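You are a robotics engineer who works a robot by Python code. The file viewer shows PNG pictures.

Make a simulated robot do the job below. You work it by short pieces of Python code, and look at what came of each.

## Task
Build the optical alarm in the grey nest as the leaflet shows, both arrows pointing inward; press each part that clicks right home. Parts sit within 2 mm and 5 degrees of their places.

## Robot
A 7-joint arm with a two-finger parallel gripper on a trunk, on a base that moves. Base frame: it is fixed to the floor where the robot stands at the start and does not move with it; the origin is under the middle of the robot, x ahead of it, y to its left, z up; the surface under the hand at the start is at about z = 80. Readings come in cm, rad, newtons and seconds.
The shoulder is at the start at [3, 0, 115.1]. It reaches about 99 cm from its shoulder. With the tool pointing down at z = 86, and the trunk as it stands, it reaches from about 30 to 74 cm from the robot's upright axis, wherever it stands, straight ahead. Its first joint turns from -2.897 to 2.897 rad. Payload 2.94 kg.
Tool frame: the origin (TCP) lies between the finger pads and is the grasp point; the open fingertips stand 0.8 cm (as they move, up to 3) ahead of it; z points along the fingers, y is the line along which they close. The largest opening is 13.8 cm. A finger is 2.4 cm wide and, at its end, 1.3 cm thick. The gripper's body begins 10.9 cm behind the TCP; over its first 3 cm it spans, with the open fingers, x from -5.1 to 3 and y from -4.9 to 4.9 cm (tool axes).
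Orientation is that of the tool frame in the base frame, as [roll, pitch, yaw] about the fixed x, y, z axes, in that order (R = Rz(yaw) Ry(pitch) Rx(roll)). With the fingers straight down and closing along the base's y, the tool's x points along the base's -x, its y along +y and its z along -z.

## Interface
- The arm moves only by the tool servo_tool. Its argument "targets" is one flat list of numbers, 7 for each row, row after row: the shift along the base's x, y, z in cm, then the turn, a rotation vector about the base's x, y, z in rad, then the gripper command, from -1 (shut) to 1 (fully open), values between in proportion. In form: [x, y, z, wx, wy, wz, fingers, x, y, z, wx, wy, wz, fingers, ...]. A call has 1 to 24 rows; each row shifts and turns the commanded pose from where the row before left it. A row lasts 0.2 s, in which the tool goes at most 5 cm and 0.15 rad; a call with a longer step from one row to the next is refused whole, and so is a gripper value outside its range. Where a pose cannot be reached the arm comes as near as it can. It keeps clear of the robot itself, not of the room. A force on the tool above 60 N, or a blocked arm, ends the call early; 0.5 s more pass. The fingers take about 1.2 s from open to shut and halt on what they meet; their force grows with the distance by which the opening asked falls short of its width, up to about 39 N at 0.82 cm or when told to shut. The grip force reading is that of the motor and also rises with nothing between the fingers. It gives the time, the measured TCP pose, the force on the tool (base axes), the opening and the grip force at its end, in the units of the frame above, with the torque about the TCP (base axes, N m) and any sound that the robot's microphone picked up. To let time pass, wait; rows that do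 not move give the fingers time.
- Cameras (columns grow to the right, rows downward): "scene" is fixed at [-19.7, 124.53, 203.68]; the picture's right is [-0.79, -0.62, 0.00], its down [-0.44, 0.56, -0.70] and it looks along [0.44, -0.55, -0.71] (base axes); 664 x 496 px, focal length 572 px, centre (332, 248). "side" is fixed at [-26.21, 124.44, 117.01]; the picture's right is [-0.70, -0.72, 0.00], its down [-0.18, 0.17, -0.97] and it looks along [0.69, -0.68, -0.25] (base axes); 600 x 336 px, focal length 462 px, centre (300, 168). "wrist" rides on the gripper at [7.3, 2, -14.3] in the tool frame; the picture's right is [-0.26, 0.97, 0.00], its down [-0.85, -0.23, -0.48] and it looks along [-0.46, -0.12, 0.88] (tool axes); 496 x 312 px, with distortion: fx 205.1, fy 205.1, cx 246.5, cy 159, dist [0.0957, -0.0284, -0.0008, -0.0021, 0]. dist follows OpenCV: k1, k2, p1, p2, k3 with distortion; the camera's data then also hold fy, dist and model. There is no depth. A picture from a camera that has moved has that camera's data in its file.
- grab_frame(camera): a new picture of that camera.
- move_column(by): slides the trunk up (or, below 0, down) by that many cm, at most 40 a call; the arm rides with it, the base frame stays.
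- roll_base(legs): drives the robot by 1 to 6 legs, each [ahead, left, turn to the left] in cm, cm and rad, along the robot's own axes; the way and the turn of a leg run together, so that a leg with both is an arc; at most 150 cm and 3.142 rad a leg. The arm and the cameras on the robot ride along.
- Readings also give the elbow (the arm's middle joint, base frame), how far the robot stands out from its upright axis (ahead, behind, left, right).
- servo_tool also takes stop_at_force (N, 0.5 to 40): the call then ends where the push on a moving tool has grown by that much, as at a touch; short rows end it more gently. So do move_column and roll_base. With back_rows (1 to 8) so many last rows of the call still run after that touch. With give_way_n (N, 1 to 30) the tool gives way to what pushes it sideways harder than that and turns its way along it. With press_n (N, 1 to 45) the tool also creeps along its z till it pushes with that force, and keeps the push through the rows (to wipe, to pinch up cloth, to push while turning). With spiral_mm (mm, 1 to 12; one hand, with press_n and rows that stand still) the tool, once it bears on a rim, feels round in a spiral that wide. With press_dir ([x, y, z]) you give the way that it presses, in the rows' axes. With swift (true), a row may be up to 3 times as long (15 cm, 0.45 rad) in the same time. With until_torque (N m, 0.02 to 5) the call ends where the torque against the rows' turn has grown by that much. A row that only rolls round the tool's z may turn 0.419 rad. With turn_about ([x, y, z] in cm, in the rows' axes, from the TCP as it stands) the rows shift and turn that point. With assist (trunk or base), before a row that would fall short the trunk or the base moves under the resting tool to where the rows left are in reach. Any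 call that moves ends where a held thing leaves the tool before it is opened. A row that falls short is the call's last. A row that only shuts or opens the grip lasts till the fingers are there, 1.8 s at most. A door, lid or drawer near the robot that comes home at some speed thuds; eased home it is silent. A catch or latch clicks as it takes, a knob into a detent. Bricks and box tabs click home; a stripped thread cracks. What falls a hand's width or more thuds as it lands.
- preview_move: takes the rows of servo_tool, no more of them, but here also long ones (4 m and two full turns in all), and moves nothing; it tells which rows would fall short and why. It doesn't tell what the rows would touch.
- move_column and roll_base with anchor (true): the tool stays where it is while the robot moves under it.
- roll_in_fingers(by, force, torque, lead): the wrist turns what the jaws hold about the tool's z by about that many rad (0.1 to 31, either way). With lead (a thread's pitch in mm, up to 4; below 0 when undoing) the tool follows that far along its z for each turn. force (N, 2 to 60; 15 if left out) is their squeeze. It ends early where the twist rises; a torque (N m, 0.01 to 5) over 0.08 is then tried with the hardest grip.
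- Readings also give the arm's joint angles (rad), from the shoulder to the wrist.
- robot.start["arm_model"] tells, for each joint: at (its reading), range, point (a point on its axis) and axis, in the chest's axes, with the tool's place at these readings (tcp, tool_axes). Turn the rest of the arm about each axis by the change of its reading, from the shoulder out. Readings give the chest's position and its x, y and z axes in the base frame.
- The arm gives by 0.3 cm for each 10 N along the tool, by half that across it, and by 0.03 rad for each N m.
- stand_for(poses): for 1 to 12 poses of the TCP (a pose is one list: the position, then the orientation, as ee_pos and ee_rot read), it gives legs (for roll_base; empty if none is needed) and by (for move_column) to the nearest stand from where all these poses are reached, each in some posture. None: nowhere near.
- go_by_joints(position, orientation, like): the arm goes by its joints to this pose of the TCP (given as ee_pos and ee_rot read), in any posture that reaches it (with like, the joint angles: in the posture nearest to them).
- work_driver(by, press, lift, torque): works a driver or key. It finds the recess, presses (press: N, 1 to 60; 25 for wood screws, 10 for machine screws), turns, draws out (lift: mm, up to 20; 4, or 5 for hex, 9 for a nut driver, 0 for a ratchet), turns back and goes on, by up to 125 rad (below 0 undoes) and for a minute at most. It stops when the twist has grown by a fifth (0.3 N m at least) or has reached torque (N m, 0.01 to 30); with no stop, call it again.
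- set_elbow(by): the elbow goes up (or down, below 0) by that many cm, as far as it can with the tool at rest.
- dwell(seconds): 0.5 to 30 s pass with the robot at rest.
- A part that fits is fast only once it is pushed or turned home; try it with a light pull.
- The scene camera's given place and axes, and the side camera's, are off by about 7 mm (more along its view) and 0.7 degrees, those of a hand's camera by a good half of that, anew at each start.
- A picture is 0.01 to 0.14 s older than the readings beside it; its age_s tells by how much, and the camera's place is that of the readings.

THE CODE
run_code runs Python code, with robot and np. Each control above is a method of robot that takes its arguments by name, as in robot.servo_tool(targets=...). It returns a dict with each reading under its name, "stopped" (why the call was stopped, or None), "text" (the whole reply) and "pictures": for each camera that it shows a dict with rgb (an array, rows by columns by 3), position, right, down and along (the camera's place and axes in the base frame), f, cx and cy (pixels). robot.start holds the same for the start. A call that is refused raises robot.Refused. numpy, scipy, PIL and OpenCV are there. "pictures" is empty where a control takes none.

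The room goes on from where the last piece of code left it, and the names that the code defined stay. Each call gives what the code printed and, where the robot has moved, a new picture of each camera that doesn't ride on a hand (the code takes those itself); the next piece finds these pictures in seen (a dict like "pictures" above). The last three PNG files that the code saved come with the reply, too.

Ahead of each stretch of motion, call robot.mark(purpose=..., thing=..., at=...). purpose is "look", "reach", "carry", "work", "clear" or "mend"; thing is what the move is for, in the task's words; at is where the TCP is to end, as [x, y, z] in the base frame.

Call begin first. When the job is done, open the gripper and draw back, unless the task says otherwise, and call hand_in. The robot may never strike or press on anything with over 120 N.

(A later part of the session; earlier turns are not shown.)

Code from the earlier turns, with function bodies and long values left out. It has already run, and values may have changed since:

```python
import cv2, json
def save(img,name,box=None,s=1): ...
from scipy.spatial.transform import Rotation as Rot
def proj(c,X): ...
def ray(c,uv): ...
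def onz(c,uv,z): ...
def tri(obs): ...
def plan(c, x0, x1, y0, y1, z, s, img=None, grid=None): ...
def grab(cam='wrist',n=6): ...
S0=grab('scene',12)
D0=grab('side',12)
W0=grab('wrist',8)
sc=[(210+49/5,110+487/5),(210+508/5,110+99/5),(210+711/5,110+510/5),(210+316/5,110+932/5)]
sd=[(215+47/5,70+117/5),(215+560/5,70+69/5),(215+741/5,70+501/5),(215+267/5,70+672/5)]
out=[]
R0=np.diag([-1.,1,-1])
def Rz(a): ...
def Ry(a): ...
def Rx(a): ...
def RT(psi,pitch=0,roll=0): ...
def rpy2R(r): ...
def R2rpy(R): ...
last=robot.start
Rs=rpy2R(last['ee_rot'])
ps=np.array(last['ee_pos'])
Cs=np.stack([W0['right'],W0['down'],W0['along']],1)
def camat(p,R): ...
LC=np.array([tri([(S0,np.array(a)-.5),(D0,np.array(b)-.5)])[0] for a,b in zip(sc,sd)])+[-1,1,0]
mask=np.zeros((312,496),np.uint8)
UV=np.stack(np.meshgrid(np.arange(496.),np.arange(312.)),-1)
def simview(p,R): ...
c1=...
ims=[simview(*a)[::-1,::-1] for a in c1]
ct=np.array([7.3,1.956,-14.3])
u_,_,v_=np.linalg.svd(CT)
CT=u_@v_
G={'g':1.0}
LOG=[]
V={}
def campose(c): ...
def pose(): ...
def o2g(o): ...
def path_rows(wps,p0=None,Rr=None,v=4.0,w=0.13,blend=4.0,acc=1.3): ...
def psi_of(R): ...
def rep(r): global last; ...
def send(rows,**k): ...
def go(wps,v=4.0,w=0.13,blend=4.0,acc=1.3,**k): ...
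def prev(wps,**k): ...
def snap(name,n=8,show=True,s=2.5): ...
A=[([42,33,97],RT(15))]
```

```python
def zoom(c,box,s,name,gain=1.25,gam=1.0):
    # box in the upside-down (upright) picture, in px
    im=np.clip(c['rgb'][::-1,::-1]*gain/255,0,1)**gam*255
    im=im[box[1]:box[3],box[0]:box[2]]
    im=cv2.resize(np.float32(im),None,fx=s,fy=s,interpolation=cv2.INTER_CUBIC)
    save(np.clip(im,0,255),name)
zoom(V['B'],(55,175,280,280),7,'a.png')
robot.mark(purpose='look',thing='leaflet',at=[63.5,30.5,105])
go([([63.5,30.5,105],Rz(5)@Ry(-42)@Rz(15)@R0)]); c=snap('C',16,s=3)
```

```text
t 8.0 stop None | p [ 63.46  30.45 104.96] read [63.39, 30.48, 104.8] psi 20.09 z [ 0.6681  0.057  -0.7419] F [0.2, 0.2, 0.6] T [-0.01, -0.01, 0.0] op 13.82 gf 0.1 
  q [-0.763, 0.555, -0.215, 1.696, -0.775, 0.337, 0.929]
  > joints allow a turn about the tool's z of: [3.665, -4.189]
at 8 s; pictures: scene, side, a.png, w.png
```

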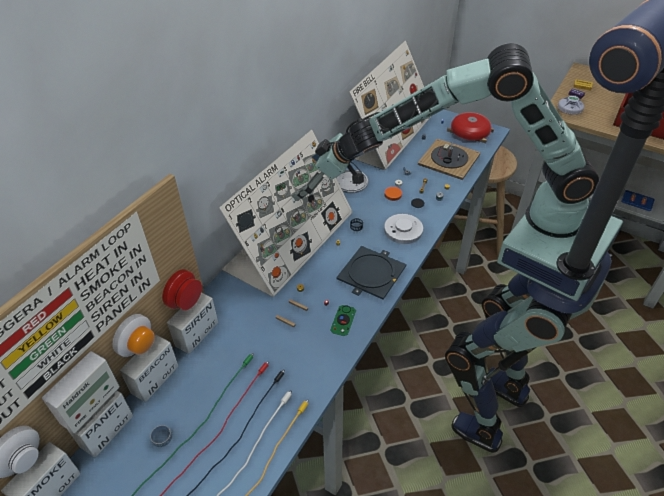

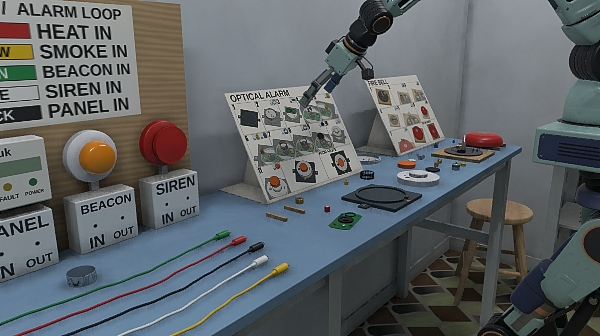

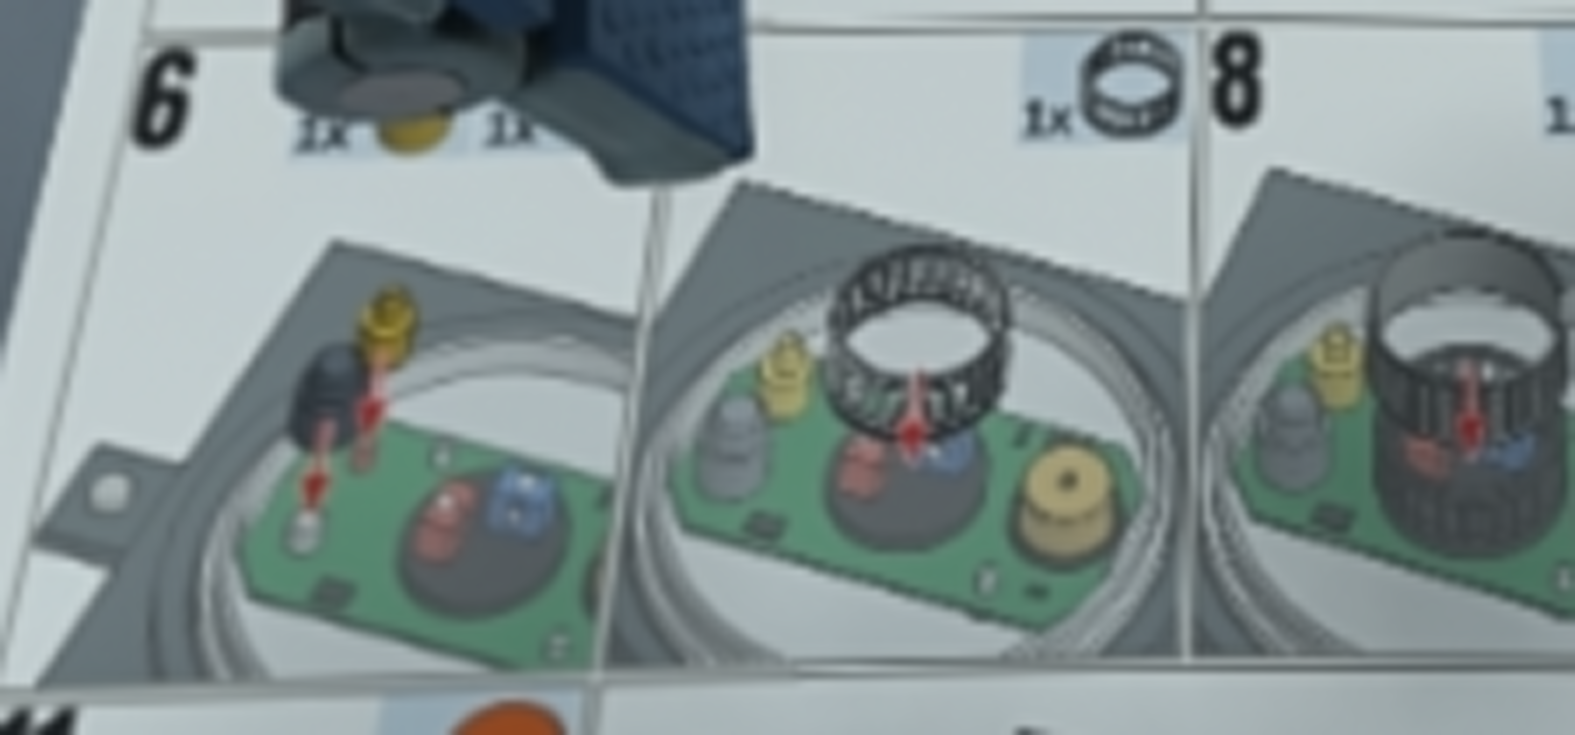

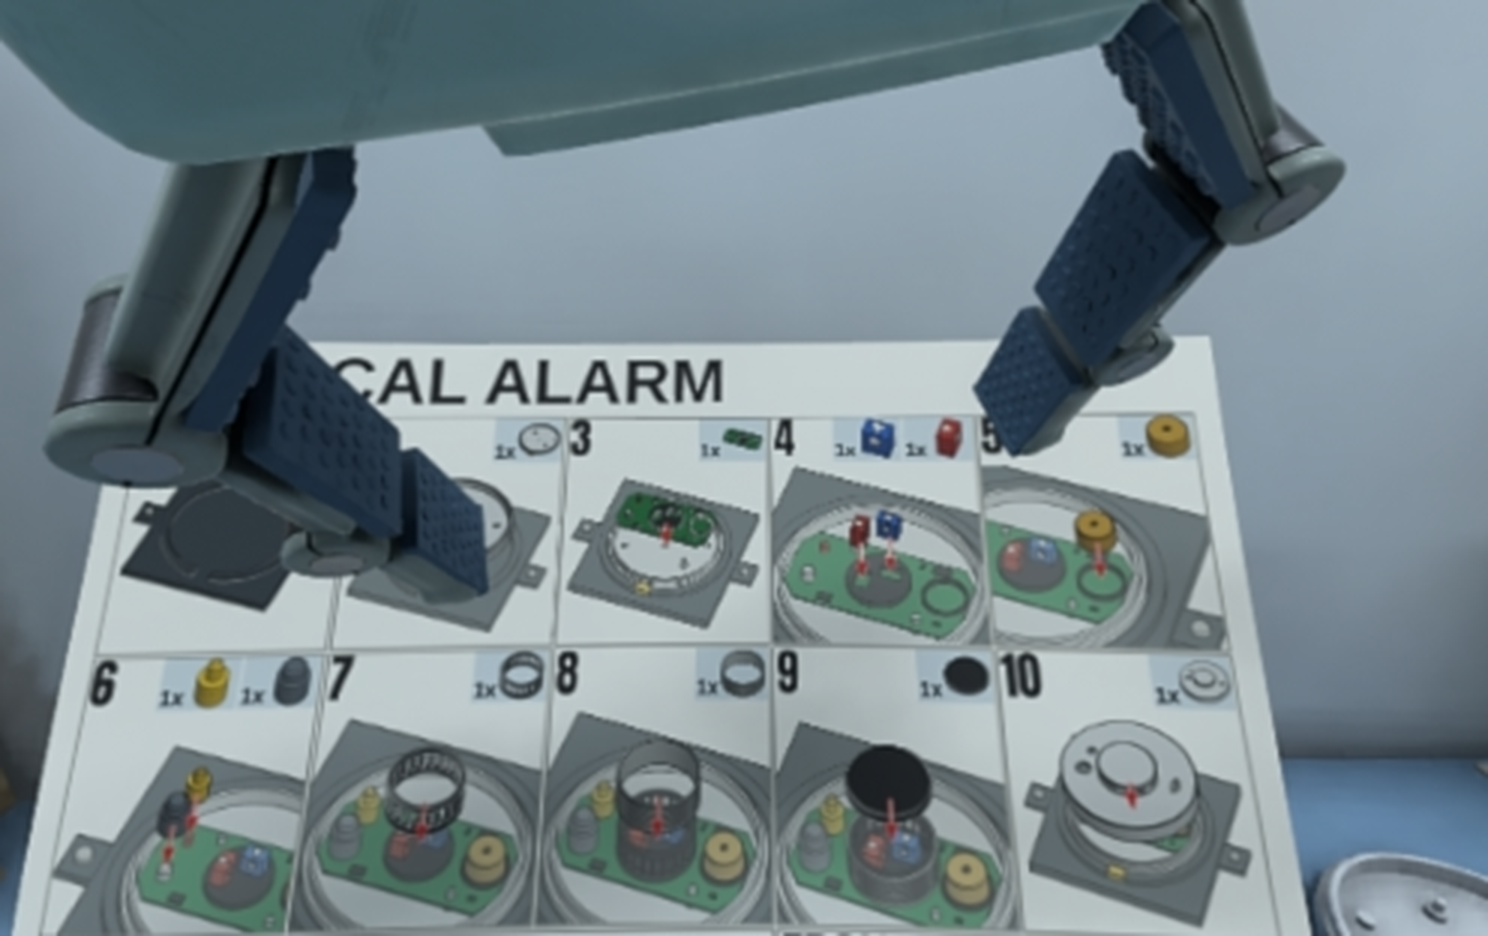

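```python
zoom(V['C'],(180,135,410,220),7,'a.png')
zoom(V['B'],(150,100,310,180),9,'b.png')
zoom(V['B'],(290,175,496,280),7,'c.png')
AM=robot.start['arm_model']
def fk(q):
    R=np.eye(3);t=np.zeros(3)
    for i in range(7):
        a=np.array(AM['axis'][i]);a/=np.linalg.norm(a);pt=np.array(AM['point'][i]);Ri=Rot.from_rotvec(a*(q[i]-AM['at'][i])).as_matrix()
        t=R@(pt-Ri@pt)+t;R=R@Ri
    return R@np.array(AM['tcp'])+t,R@np.array(AM['tool_axes']).T
def parse(t): 
    d={}
    for l in t.split('\n'):
        k,_,v=l.partition(': ')
        try:d[k]=json.loads(v)
        except: pass
    return d
for t,p,R in LOG:
    d=parse(t);f,Rf=fk(d['joint angles']);CA=np.array(d['chest axes']).T
    print((CA@f+d['chest position']).round(2),p.round(2),d['ee_pos'],Rot.from_matrix(CA@Rf@R.T).as_rotvec().round(4),Rot.from_matrix(rpy2R(d['ee_rot'])@R.T).as_rotvec().round(4))
print([robot.grab_frame(camera='wrist')['pictures']['wrist']['position'] for i in range(3)])
print(robot.grab_frame(camera='wrist')['text'])
```

```text
[42.13 32.95 96.97] [42.2  33.   97.07] [42.09, 32.95, 96.92] [0.0016 0.0002 0.0028] [-0.0001  0.0014  0.001 ]
[ 61.85  34.97 100.49] [ 61.8   35.07 100.52] [61.77, 35.09, 100.42] [-0.0006 -0.0011 -0.0003] [-0.001  -0.0006  0.0013]
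[ 63.4   30.53 104.9 ] [ 63.46  30.45 104.96] [63.39, 30.48, 104.8] [ 0.     -0.0025  0.0043] [-0.0011 -0.0008 -0.0009]
[array([ 48.32,  29.13, 110.5 ]), array([ 48.32,  29.13, 110.5 ]), array([ 48.32,  29.13, 110.5 ])]
taken
at 8 s; pictures: a.png, b.png, c.png
```

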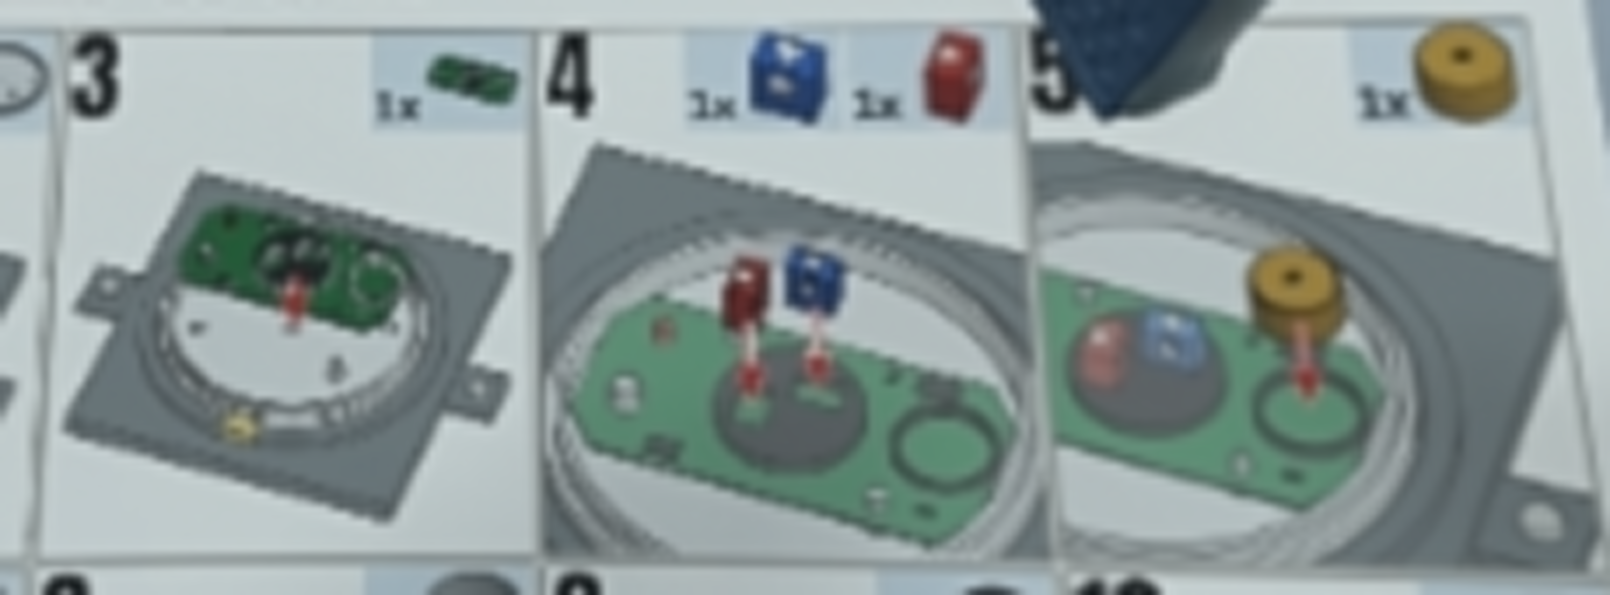

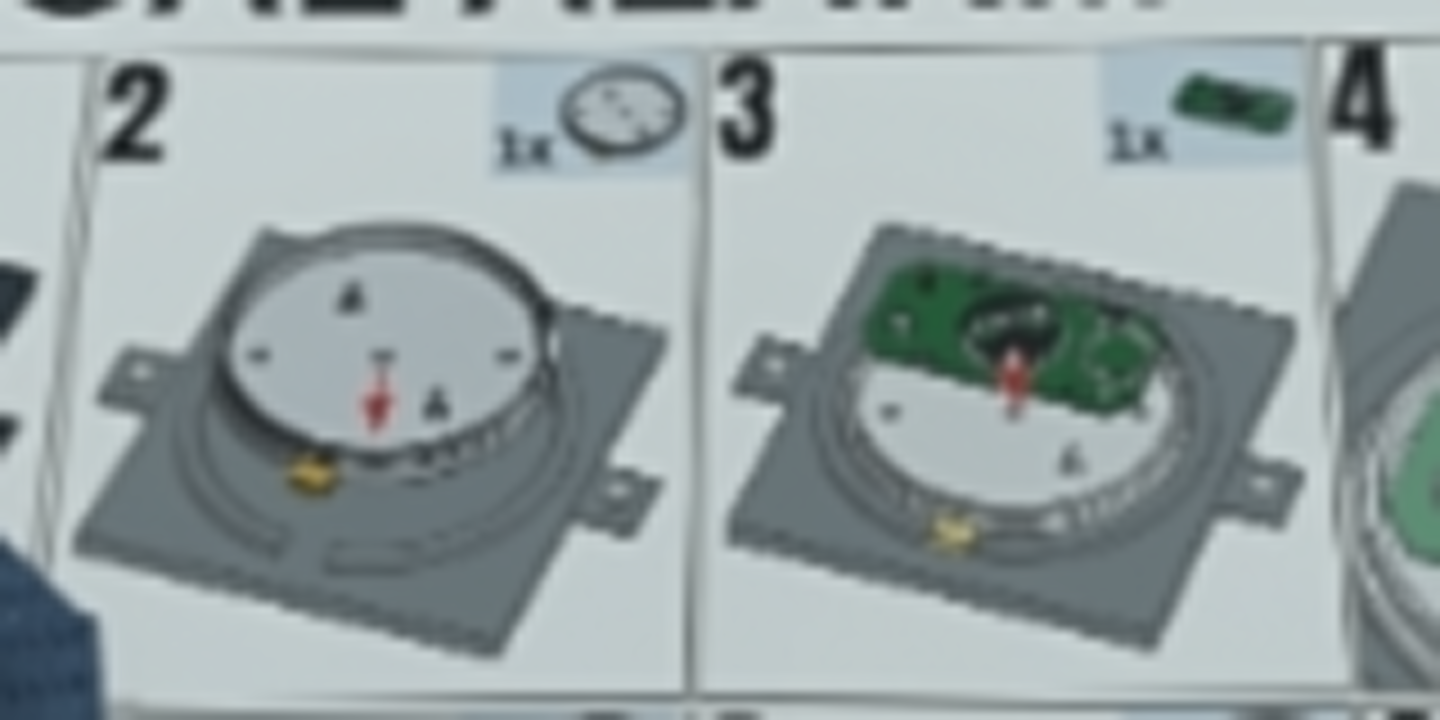

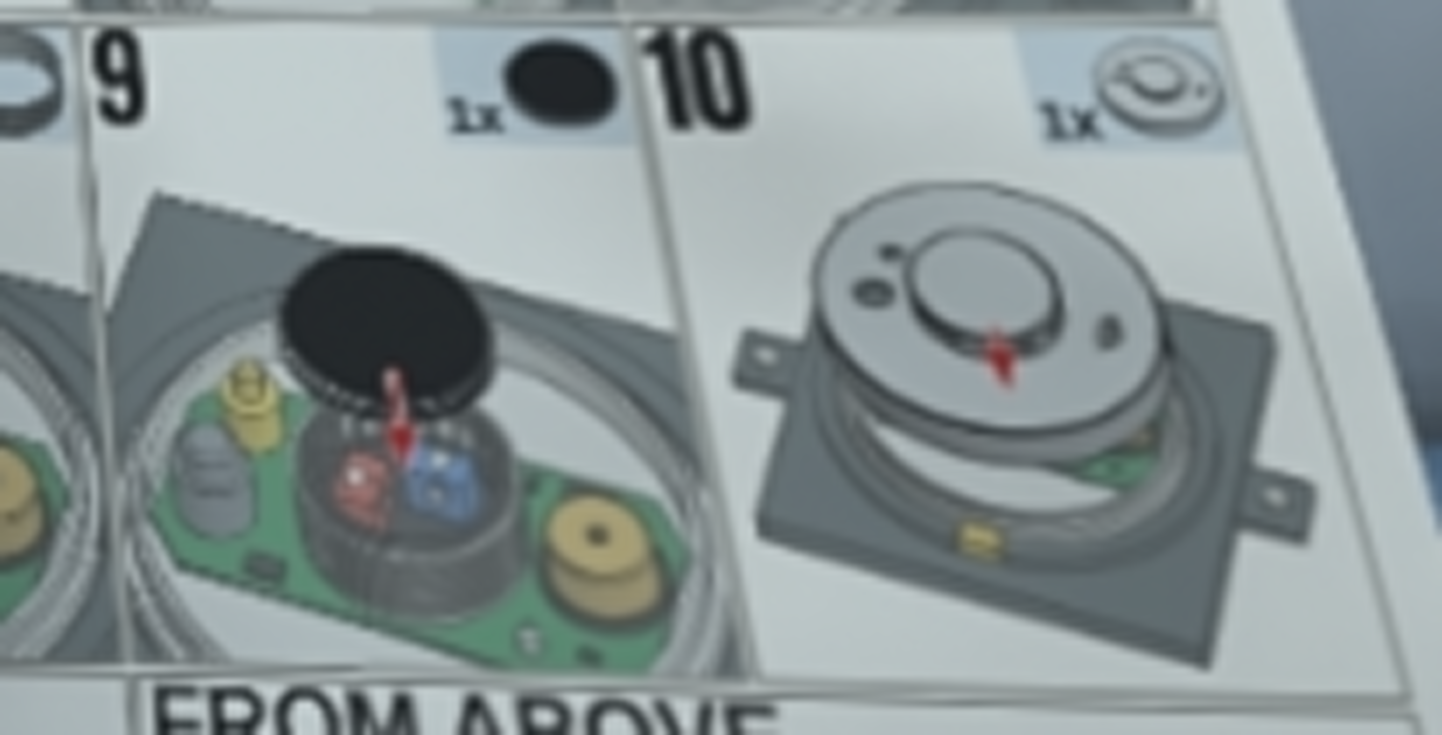

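```python
def up2uv(x,y,s=1,box=(0,0)):
    return np.array([495-(box[0]+(x+.5)/s-.5),311-(box[1]+(y+.5)/s-.5)])
TC=camat(np.zeros(3),np.eye(3))
def onplane(c,uv,n,d):
    r=ray(c,uv);p=np.asarray(c['position']);n=np.array(n,float);t=(d-p@n)/(r@n);return p+r*np.asarray(t)[...,None]
for nm,xy,x in [('Ltip in',(487,590),1.2),('Ltip out',(428,602),1.2),('Ltip far',(482,508),-1.2),('L k1',(282,555),1.3),('L k2',(45,440),1.4),('Rtip in',(1016,456),1.2),('Rtip far',(975,388),-1.2),('R k1',(1172,345),1.3),('R k2',(1345,165),1.4),('Lpad top',(405,535),1.2),('Rpad top',(1083,380),1.2)]:
    print(nm,onplane(TC,up2uv(*xy,3),[1,0,0],x).round(2))
# fire bell leaflet and wall
for a,b in [((350,91),(363.5,80)),((405,41),(416,75)),((385,169),(399,156)),((434,113),(446,139))]: print(tri([(S0,np.array(a,float)),(D0,np.array(b,float))]))
print(onz(V['C'],up2uv(1300,760,3),80),onz(V['C'],up2uv(1480,758,3),80))
print(onz(V['A'],up2uv(1100,70,2.5),80),onz(V['A'],up2uv(1238,222,2.5),80))
save(plan(V['A'],28,85,-15,62,80,18,grid=5),'a.png')
save(seen['side']['rgb'],'b.png',(280,20,410,140),8)
zoom(V['C'],(60,80,410,220),4.5,'c.png',gain=1.6,gam=.7)
```

```text
Ltip in [1.2  7.07 1.1 ]
Ltip out [1.2  8.37 0.88]
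Ltip far [-1.2   7.11  1.26]
L k1 [ 1.3   9.02 -3.33]
L k2 [ 1.4   8.94 -7.6 ]
Rtip in [ 1.2  -7.47  1.09]
Rtip far [-1.2  -7.37  1.06]
R k1 [ 1.3  -9.15 -3.3 ]
R k2 [ 1.4  -8.89 -7.71]
Lpad top [ 1.2   7.21 -2.79]
Rpad top [ 1.2  -7.61 -2.47]
(array([ 79.83971315, -11.0897369 , 106.52729029]), [array([-0.1,  0. ]), array([ 0.1, -0. ])])
(array([ 84.71843716, -52.54478221, 106.63315454]), [array([1.7, 0. ]), array([-1.5,  0. ])])
(array([ 65.040974  , -13.49684105,  80.22406494]), [array([1., 0.]), array([-1., -0.])])
(array([ 70.00393183, -55.39528112,  80.22476336]), [array([1.8, 0.1]), array([-1.7, -0. ])])
[82.43252803 -1.41015265 80.        ] [ 83.87099358 -12.06311305  80.        ]
[ 84.28272544 -11.67459661  80.        ] [ 65.13599822 -13.9735036   80.        ]
at 8 s; pictures: a.png, b.png, c.png
```

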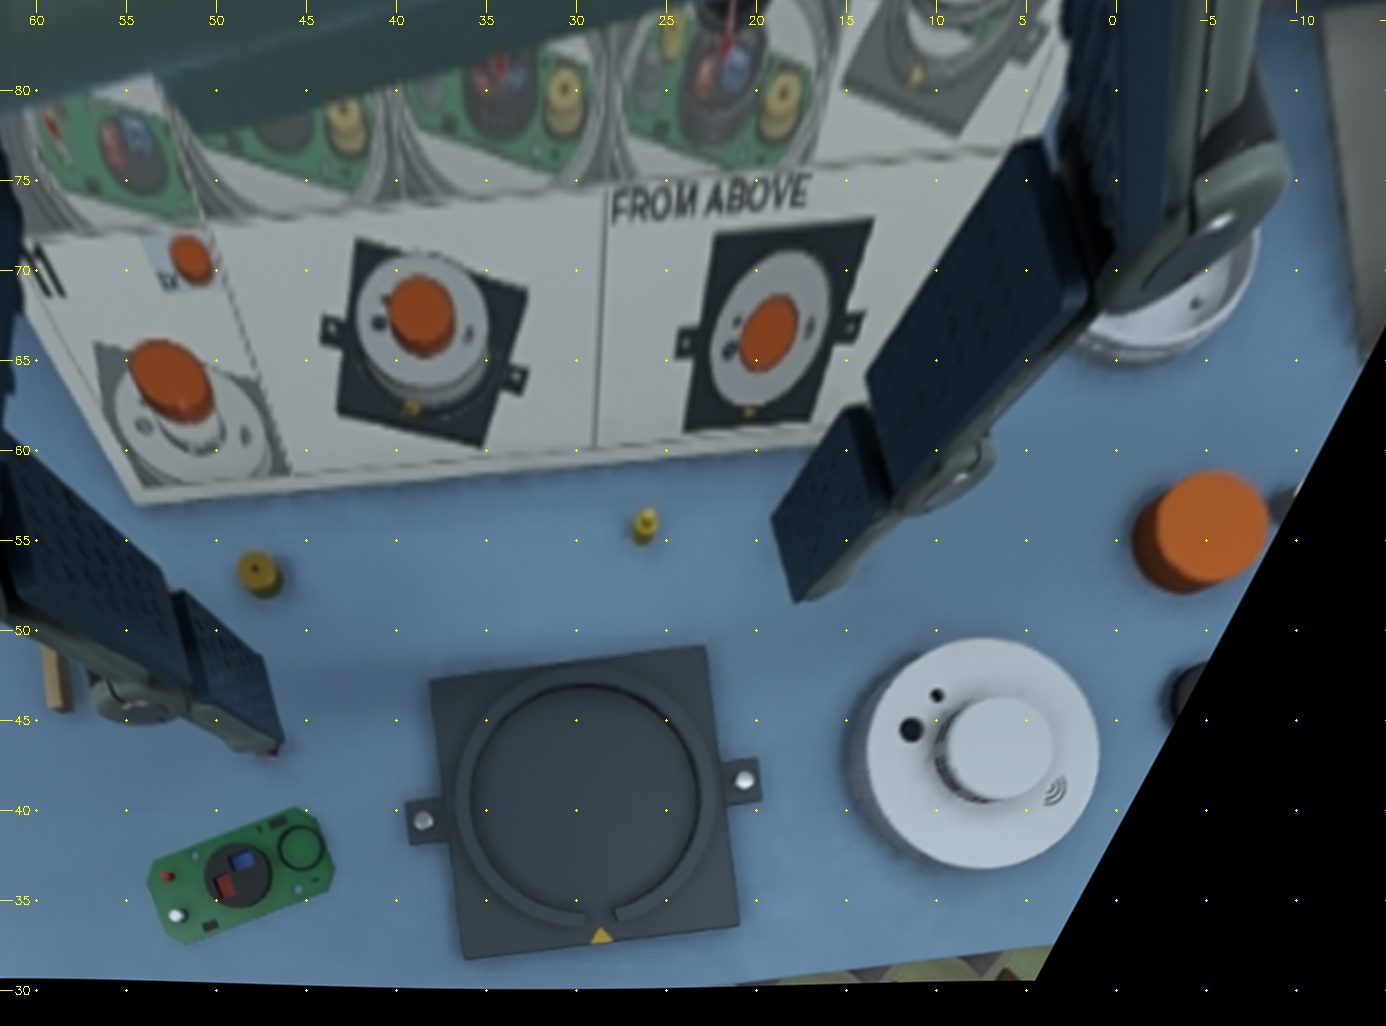

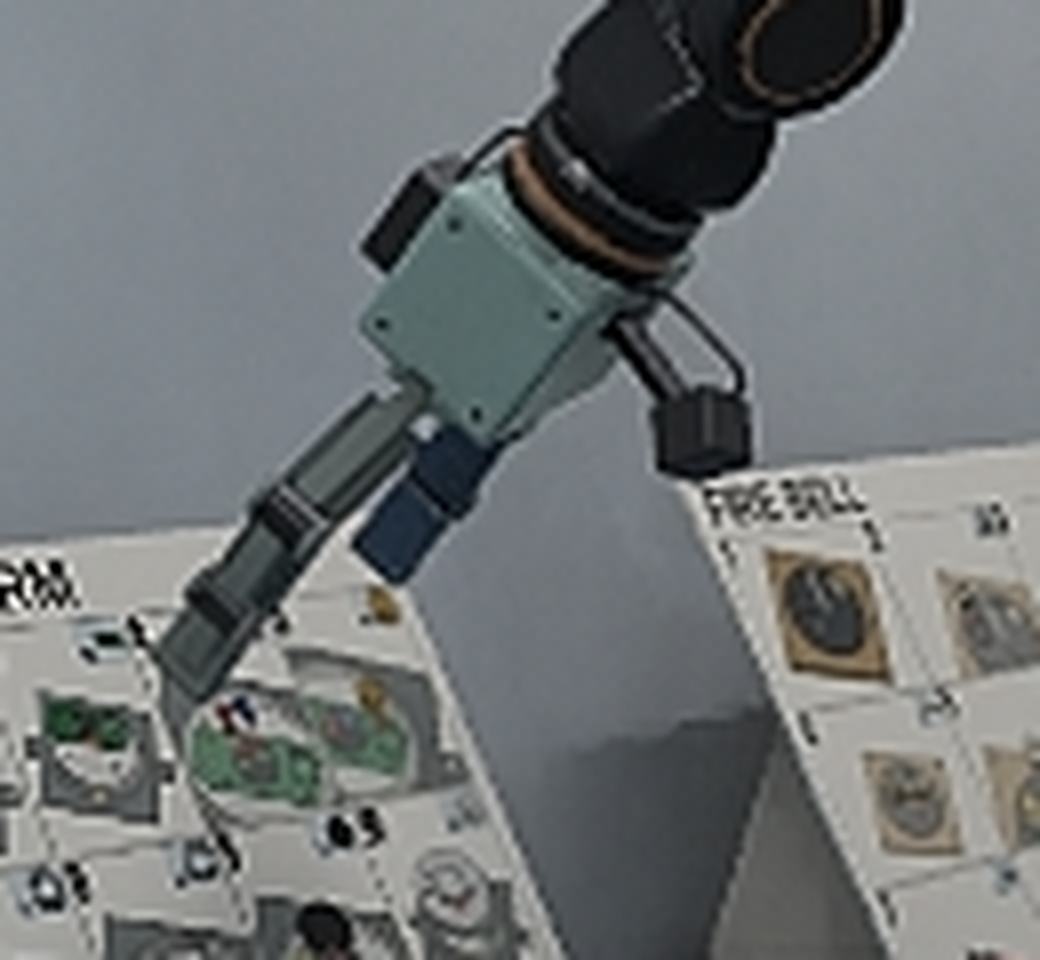

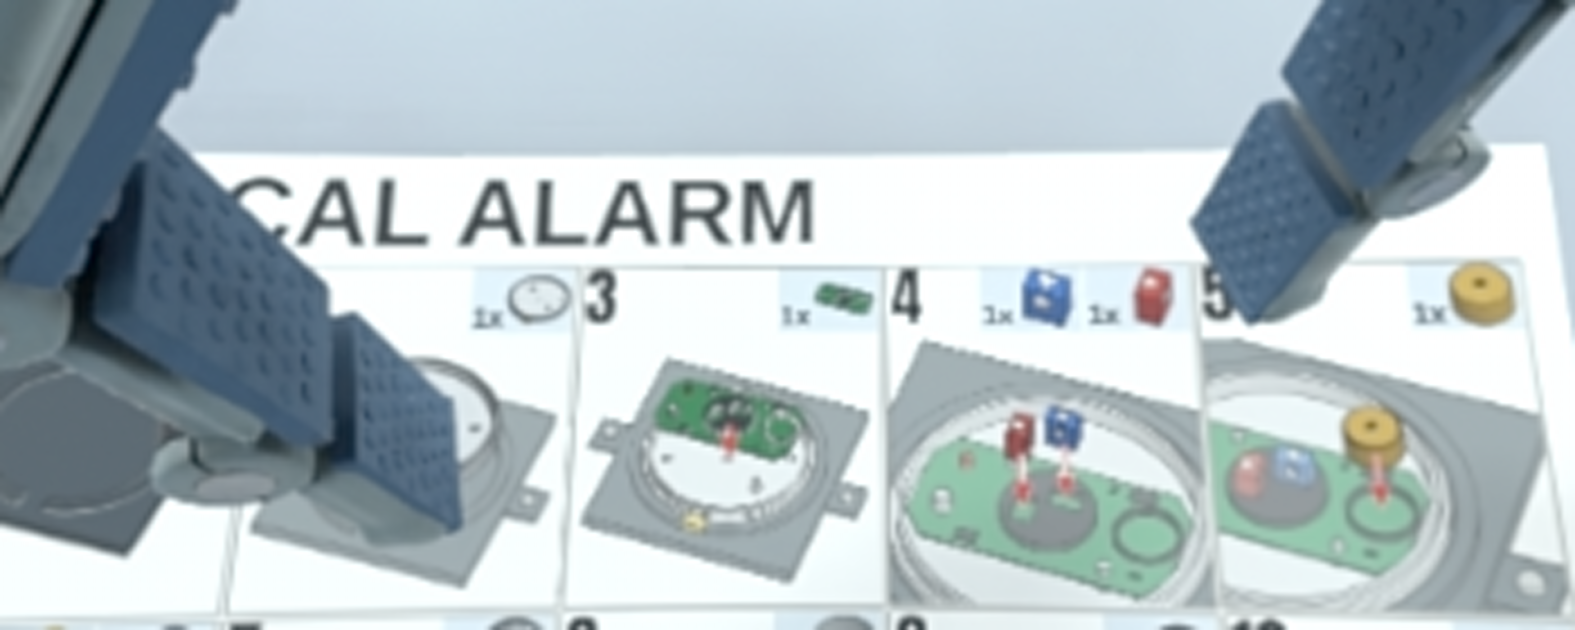

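```python
W=[([60,12,103],Rz(5)@Ry(-18)@Rz(38)@R0),([68.5,-0.5,92],RT(62))]
prev(W)
robot.mark(purpose='reach',thing='white base of the optical alarm',at=[70,-0.5,82])
go(W); c=snap('base1',12,s=3)
save(plan(c,60,80,-11,10,80.3,50,grid=1),'a.png')
```

```text
13 rows every row is in reach
t 11.1 stop None | p [68.52 -0.39 91.88] read [68.5, -0.49, 91.92] psi 61.96 z [ 6.0e-04  3.8e-03 -1.0e+00] F [-0.3, 0.0, -0.5] T [0.0, -0.01, -0.01] op 13.82 gf 0.2 
  q [0.201, 1.052, 0.412, 0.998, -0.386, 1.155, -0.908]
  > joints allow a turn about the tool's z of: [4.363, -2.269]
at 11 s; pictures: scene, side, w.png, a.png
```

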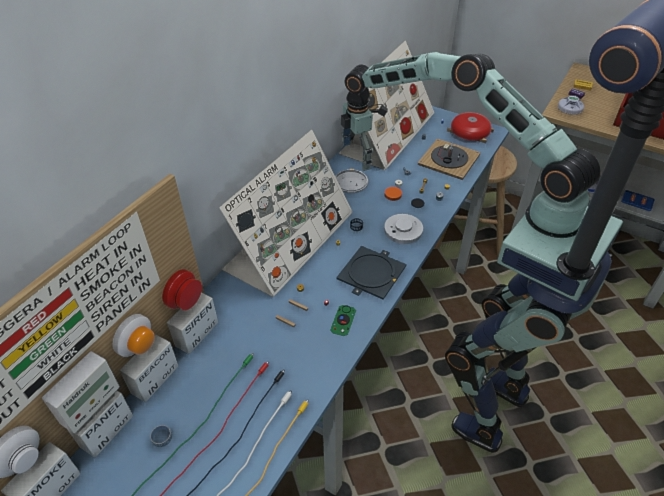

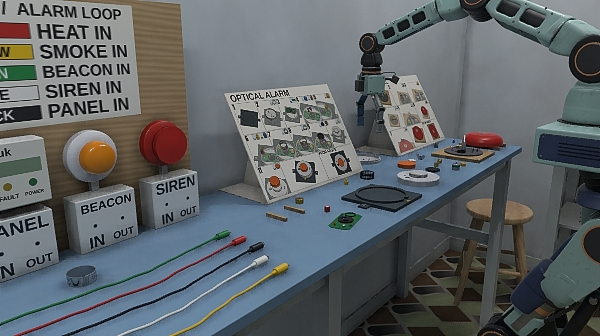

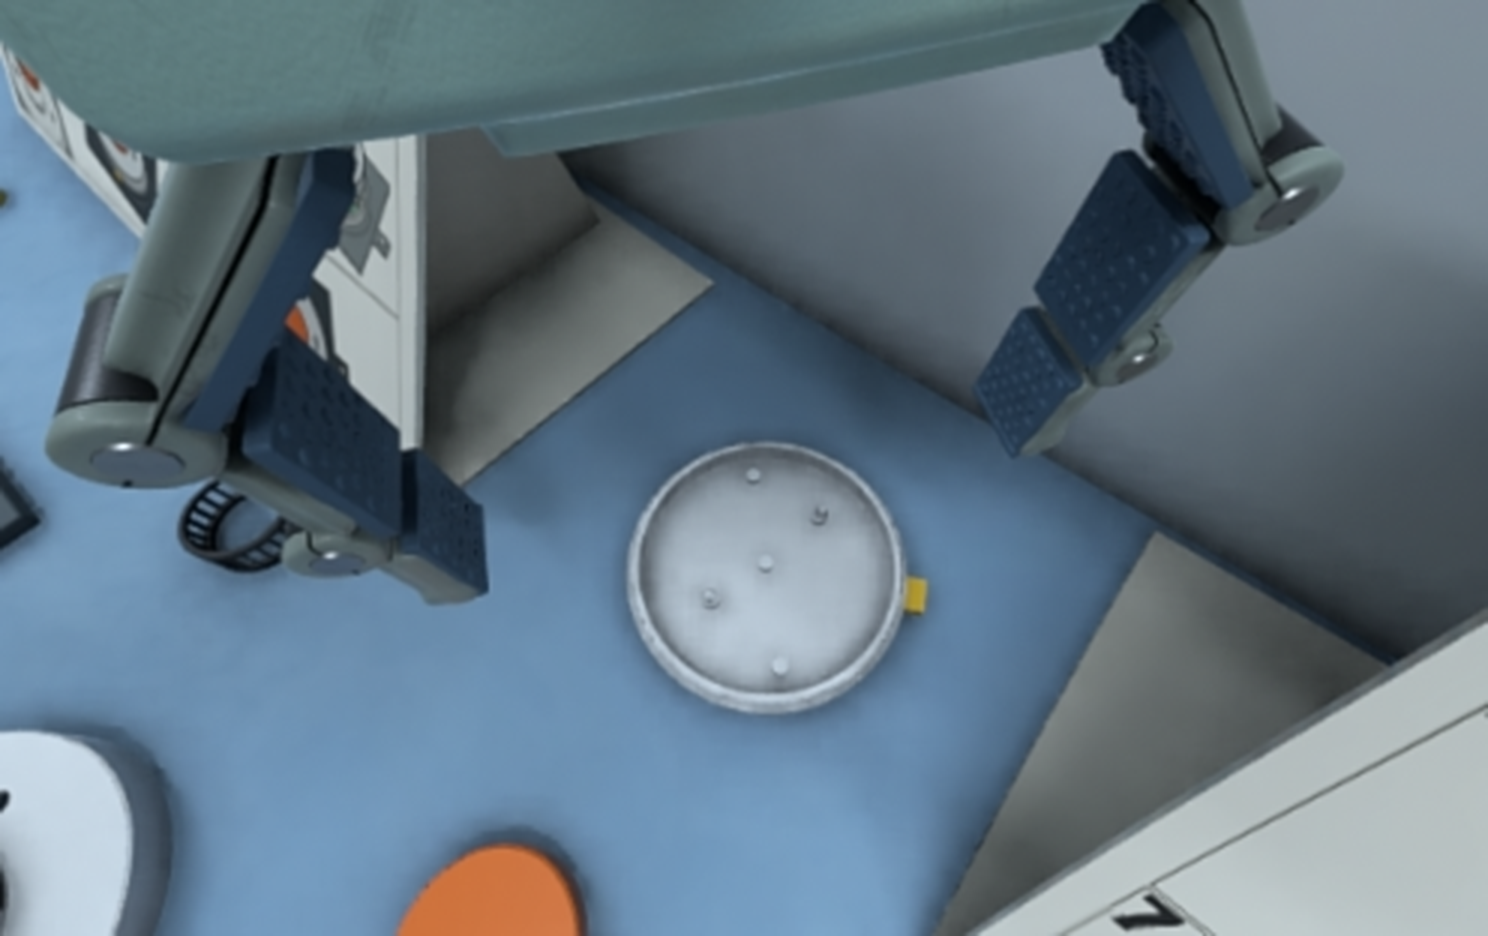

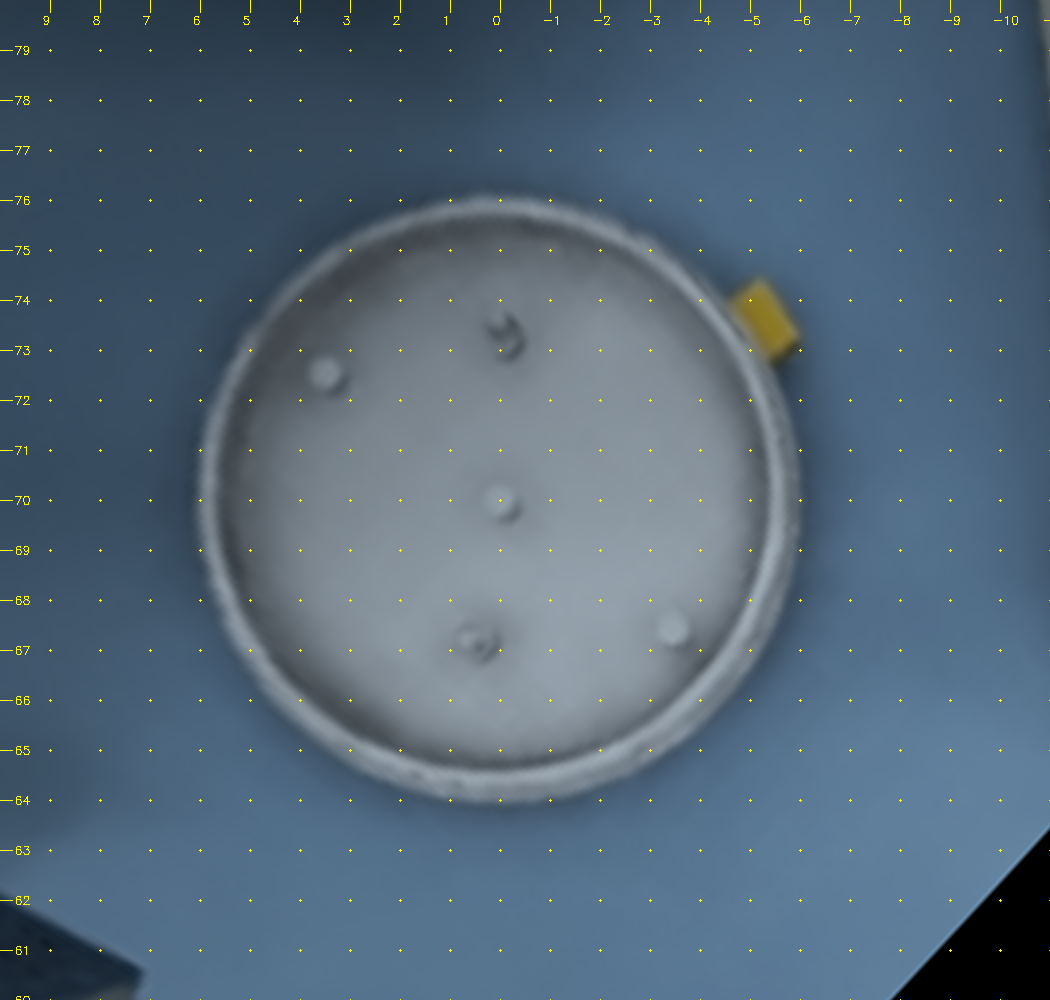

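```python
from scipy.optimize import least_squares
from scipy.ndimage import map_coordinates, gaussian_filter
# fuse the three pose readings
offs=[]
for t,p,R in [(robot.start['text'],W0['p'],W0['R'])]+LOG:
    d=parse(t);f,Rf=fk(d['joint angles']);CA=np.array(d['chest axes']).T
    print((R.T@(p-d['ee_pos'])).round(2),(CA@f+d['chest position']-d['ee_pos']).round(2),Rot.from_matrix(R.T@rpy2R(d['ee_rot'])).as_rotvec().round(4))
def fused(c,r=None):
    r=r or last; p,R=campose(c); R2=rpy2R(r['ee_rot'])
    return (p+np.array(r['ee_pos']))/2,Rot.from_matrix([R,R2]).mean().as_matrix()
for k,t in zip(['start','A','B','C','base1'],[robot.start['text']]+[l[0] for l in LOG]):
    V[k]['rd']=parse(t); V[k]['p'],V[k]['R']=fused(V[k],V[k]['rd'])
def tiles(items,name,h=14,s=10,cols=5,gain=1.3,gam=.8):
    T=[]
    for lab,c,uv in items:
        uv=np.round(uv).astype(int)
        g=(np.arange(2*h*s)+.5)/s-h
        U,Vv=np.meshgrid(uv[0]+g,uv[1]+g)
        im=cv2.remap(np.float32(c['rgb']),np.float32(U),np.float32(Vv),cv2.INTER_CUBIC)
        im=np.uint8(np.clip(im*gain/255,0,1)**gam*255).copy()
        cv2.putText(im,'%s %d,%d'%(lab,*uv),(3,12),0,.42,(255,255,0),1); cv2.drawMarker(im,(h*s,h*s),(255,0,0),cv2.MARKER_CROSS,7,1)
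        im[:,-1]=255;im[-1]=255;T.append(im)
    while len(T)%cols:T.append(T[0]*0)
    save(np.vstack([np.hstack(T[i:i+cols]) for i in range(0,len(T),cols)]),name)
# leaflet matches
def gray(c): return np.float32(c['rgb']).mean(2)
sift=cv2.SIFT_create(contrastThreshold=.02)
dm=cv2.dilate(mask,np.ones((11,11)))
def feats(c):
    g=cv2.resize(np.uint8(gray(c)),None,fx=2,fy=2,interpolation=cv2.INTER_CUBIC)
    k,d=sift.detectAndCompute(g,cv2.resize(1-dm,None,fx=2,fy=2)); return (np.array([q.pt for q in k])+.5)/2-.5,d
kb,db=feats(V['B']);kc,dc=feats(V['C'])
ms=[m for m,n in cv2.BFMatcher().knnMatch(db,dc,k=2) if m.distance<.7*n.distance]
XX=[tri([(V['B'],kb[m.queryIdx]),(V['C'],kc[m.trainIdx])]) for m in ms]
XX=np.array([x for x,e in XX if np.abs(e).max()<1.5 and 60<x[0]<78]); 
for it in range(3):
    m0=XX.mean(0);n=np.linalg.svd(XX-m0)[2][2];e=(XX-m0)@n;XX=XX[abs(e)<2.5*e.std()]
print(len(XX),m0,n,e.std())
e1=np.cross(n,[0,0,1]);e1/=np.linalg.norm(e1);e2=np.cross(n,e1)
s=14;a_,b_=np.meshgrid(np.arange(-26*s,26*s)/s,np.arange(-22*s,22*s)/s);PL=m0+a_[...,None]*e1+b_[...,None]*e2
inleaf=(PL[...,2]>80.3)&(PL[...,2]<106)&(PL[...,1]>14)&(PL[...,1]<54)
def warp(c):
    uv=proj(c,PL).astype(np.float32); g=cv2.remap(gray(c),uv[...,0],uv[...,1],cv2.INTER_CUBIC)
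    ok=cv2.remap(1-dm,uv[...,0],uv[...,1],cv2.INTER_NEAREST)*inleaf; return g,cv2.erode(np.uint8(ok),np.ones((31,31)))
Wp={k:warp(V[k]) for k in 'ABC'}
cs=cv2.goodFeaturesToTrack(Wp['B'][0],120,.03,16,mask=Wp['B'][1],blockSize=9).reshape(-1,2).astype(int)
PTS={}
def subpk(r):
    j,i=np.unravel_index(r.argmax(),r.shape)
    if not(0<i<r.shape[1]-1 and 0<j<r.shape[0]-1): return None
    f=lambda a,b,c:.5*(a-c)/(a-2*b+c)
    return i+f(*r[j,i-1:i+2]),j+f(*r[j-1:j+2,i]),r[j,i]
for i,(x,y) in enumerate(cs):
    o={'B':proj(V['B'],PL[y,x])};T=Wp['B'][0][y-12:y+13,x-12:x+13]
    for k in 'AC':
        if not Wp[k][1][y,x]: continue
        q=subpk(cv2.matchTemplate(Wp[k][0][y-24:y+25,x-24:x+25],T if k=='C' else gaussian_filter(T,1.5),cv2.TM_CCOEFF_NORMED))
        if q and q[2]>.92: o[k]=proj(V[k],PL[y,x]+(q[0]-12)/s*e1+(q[1]-12)/s*e2)
    if len(o)>1: PTS['L%d'%i]=o
print(len(PTS),sum('A' in o for o in PTS.values()))
it=[]
for lab,X,ks in [('fbc',[64.6,-13,80],['start','A']),('fbb',[83.5,-11,80.1],['A','base1']),('hole',[43.5,13,82],['start','A']),('shole',[45.5,11.5,82],['start','A']),('p0',[70,0,80.6],['start','base1']),('p1',[73,0,81],['start','base1','C']),('p2',[72.4,3.4,80.6],['start','base1','C']),('p3',[67.4,-3.4,80.6],['start','base1','A']),('p4',[67.1,.4,81],['start','base1'])]:
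    for k in ks: it.append((lab+' '+k,V[k],proj(V[k],X)))
tiles(it,'a.png')
it=[]
for k in ['A','B','C']:
    for xy in [(487,590),(482,508),(1016,456),(975,388),(1035,305)]: it.append((k,V[k],up2uv(*xy,3)))
tiles(it,'b.png')
```

```text
[-0.08 -0.01  0.06] [ 0.12 -0.02 -0.08] [ 0.0005 -0.0008  0.0007]
[-0.12  0.02 -0.15] [0.04 0.   0.05] [-0.0003  0.0014 -0.001 ]
[-0.08 -0.04 -0.04] [ 0.08 -0.12  0.07] [-0.0001 -0.0005 -0.0017]
[-0.14 -0.08 -0.07] [0.01 0.05 0.1 ] [ 0.0016 -0.0003 -0.0001]
[-0.09  0.03  0.04] [ 0.1  -0.14  0.04] [ 0.0018 -0.0034  0.0019]
449 [67.73377083 31.75032925 96.40811101] [ 0.86509044  0.06412003 -0.49750091] 0.08318829732263912
101 17
at 11 s; pictures: a.png, b.png
```

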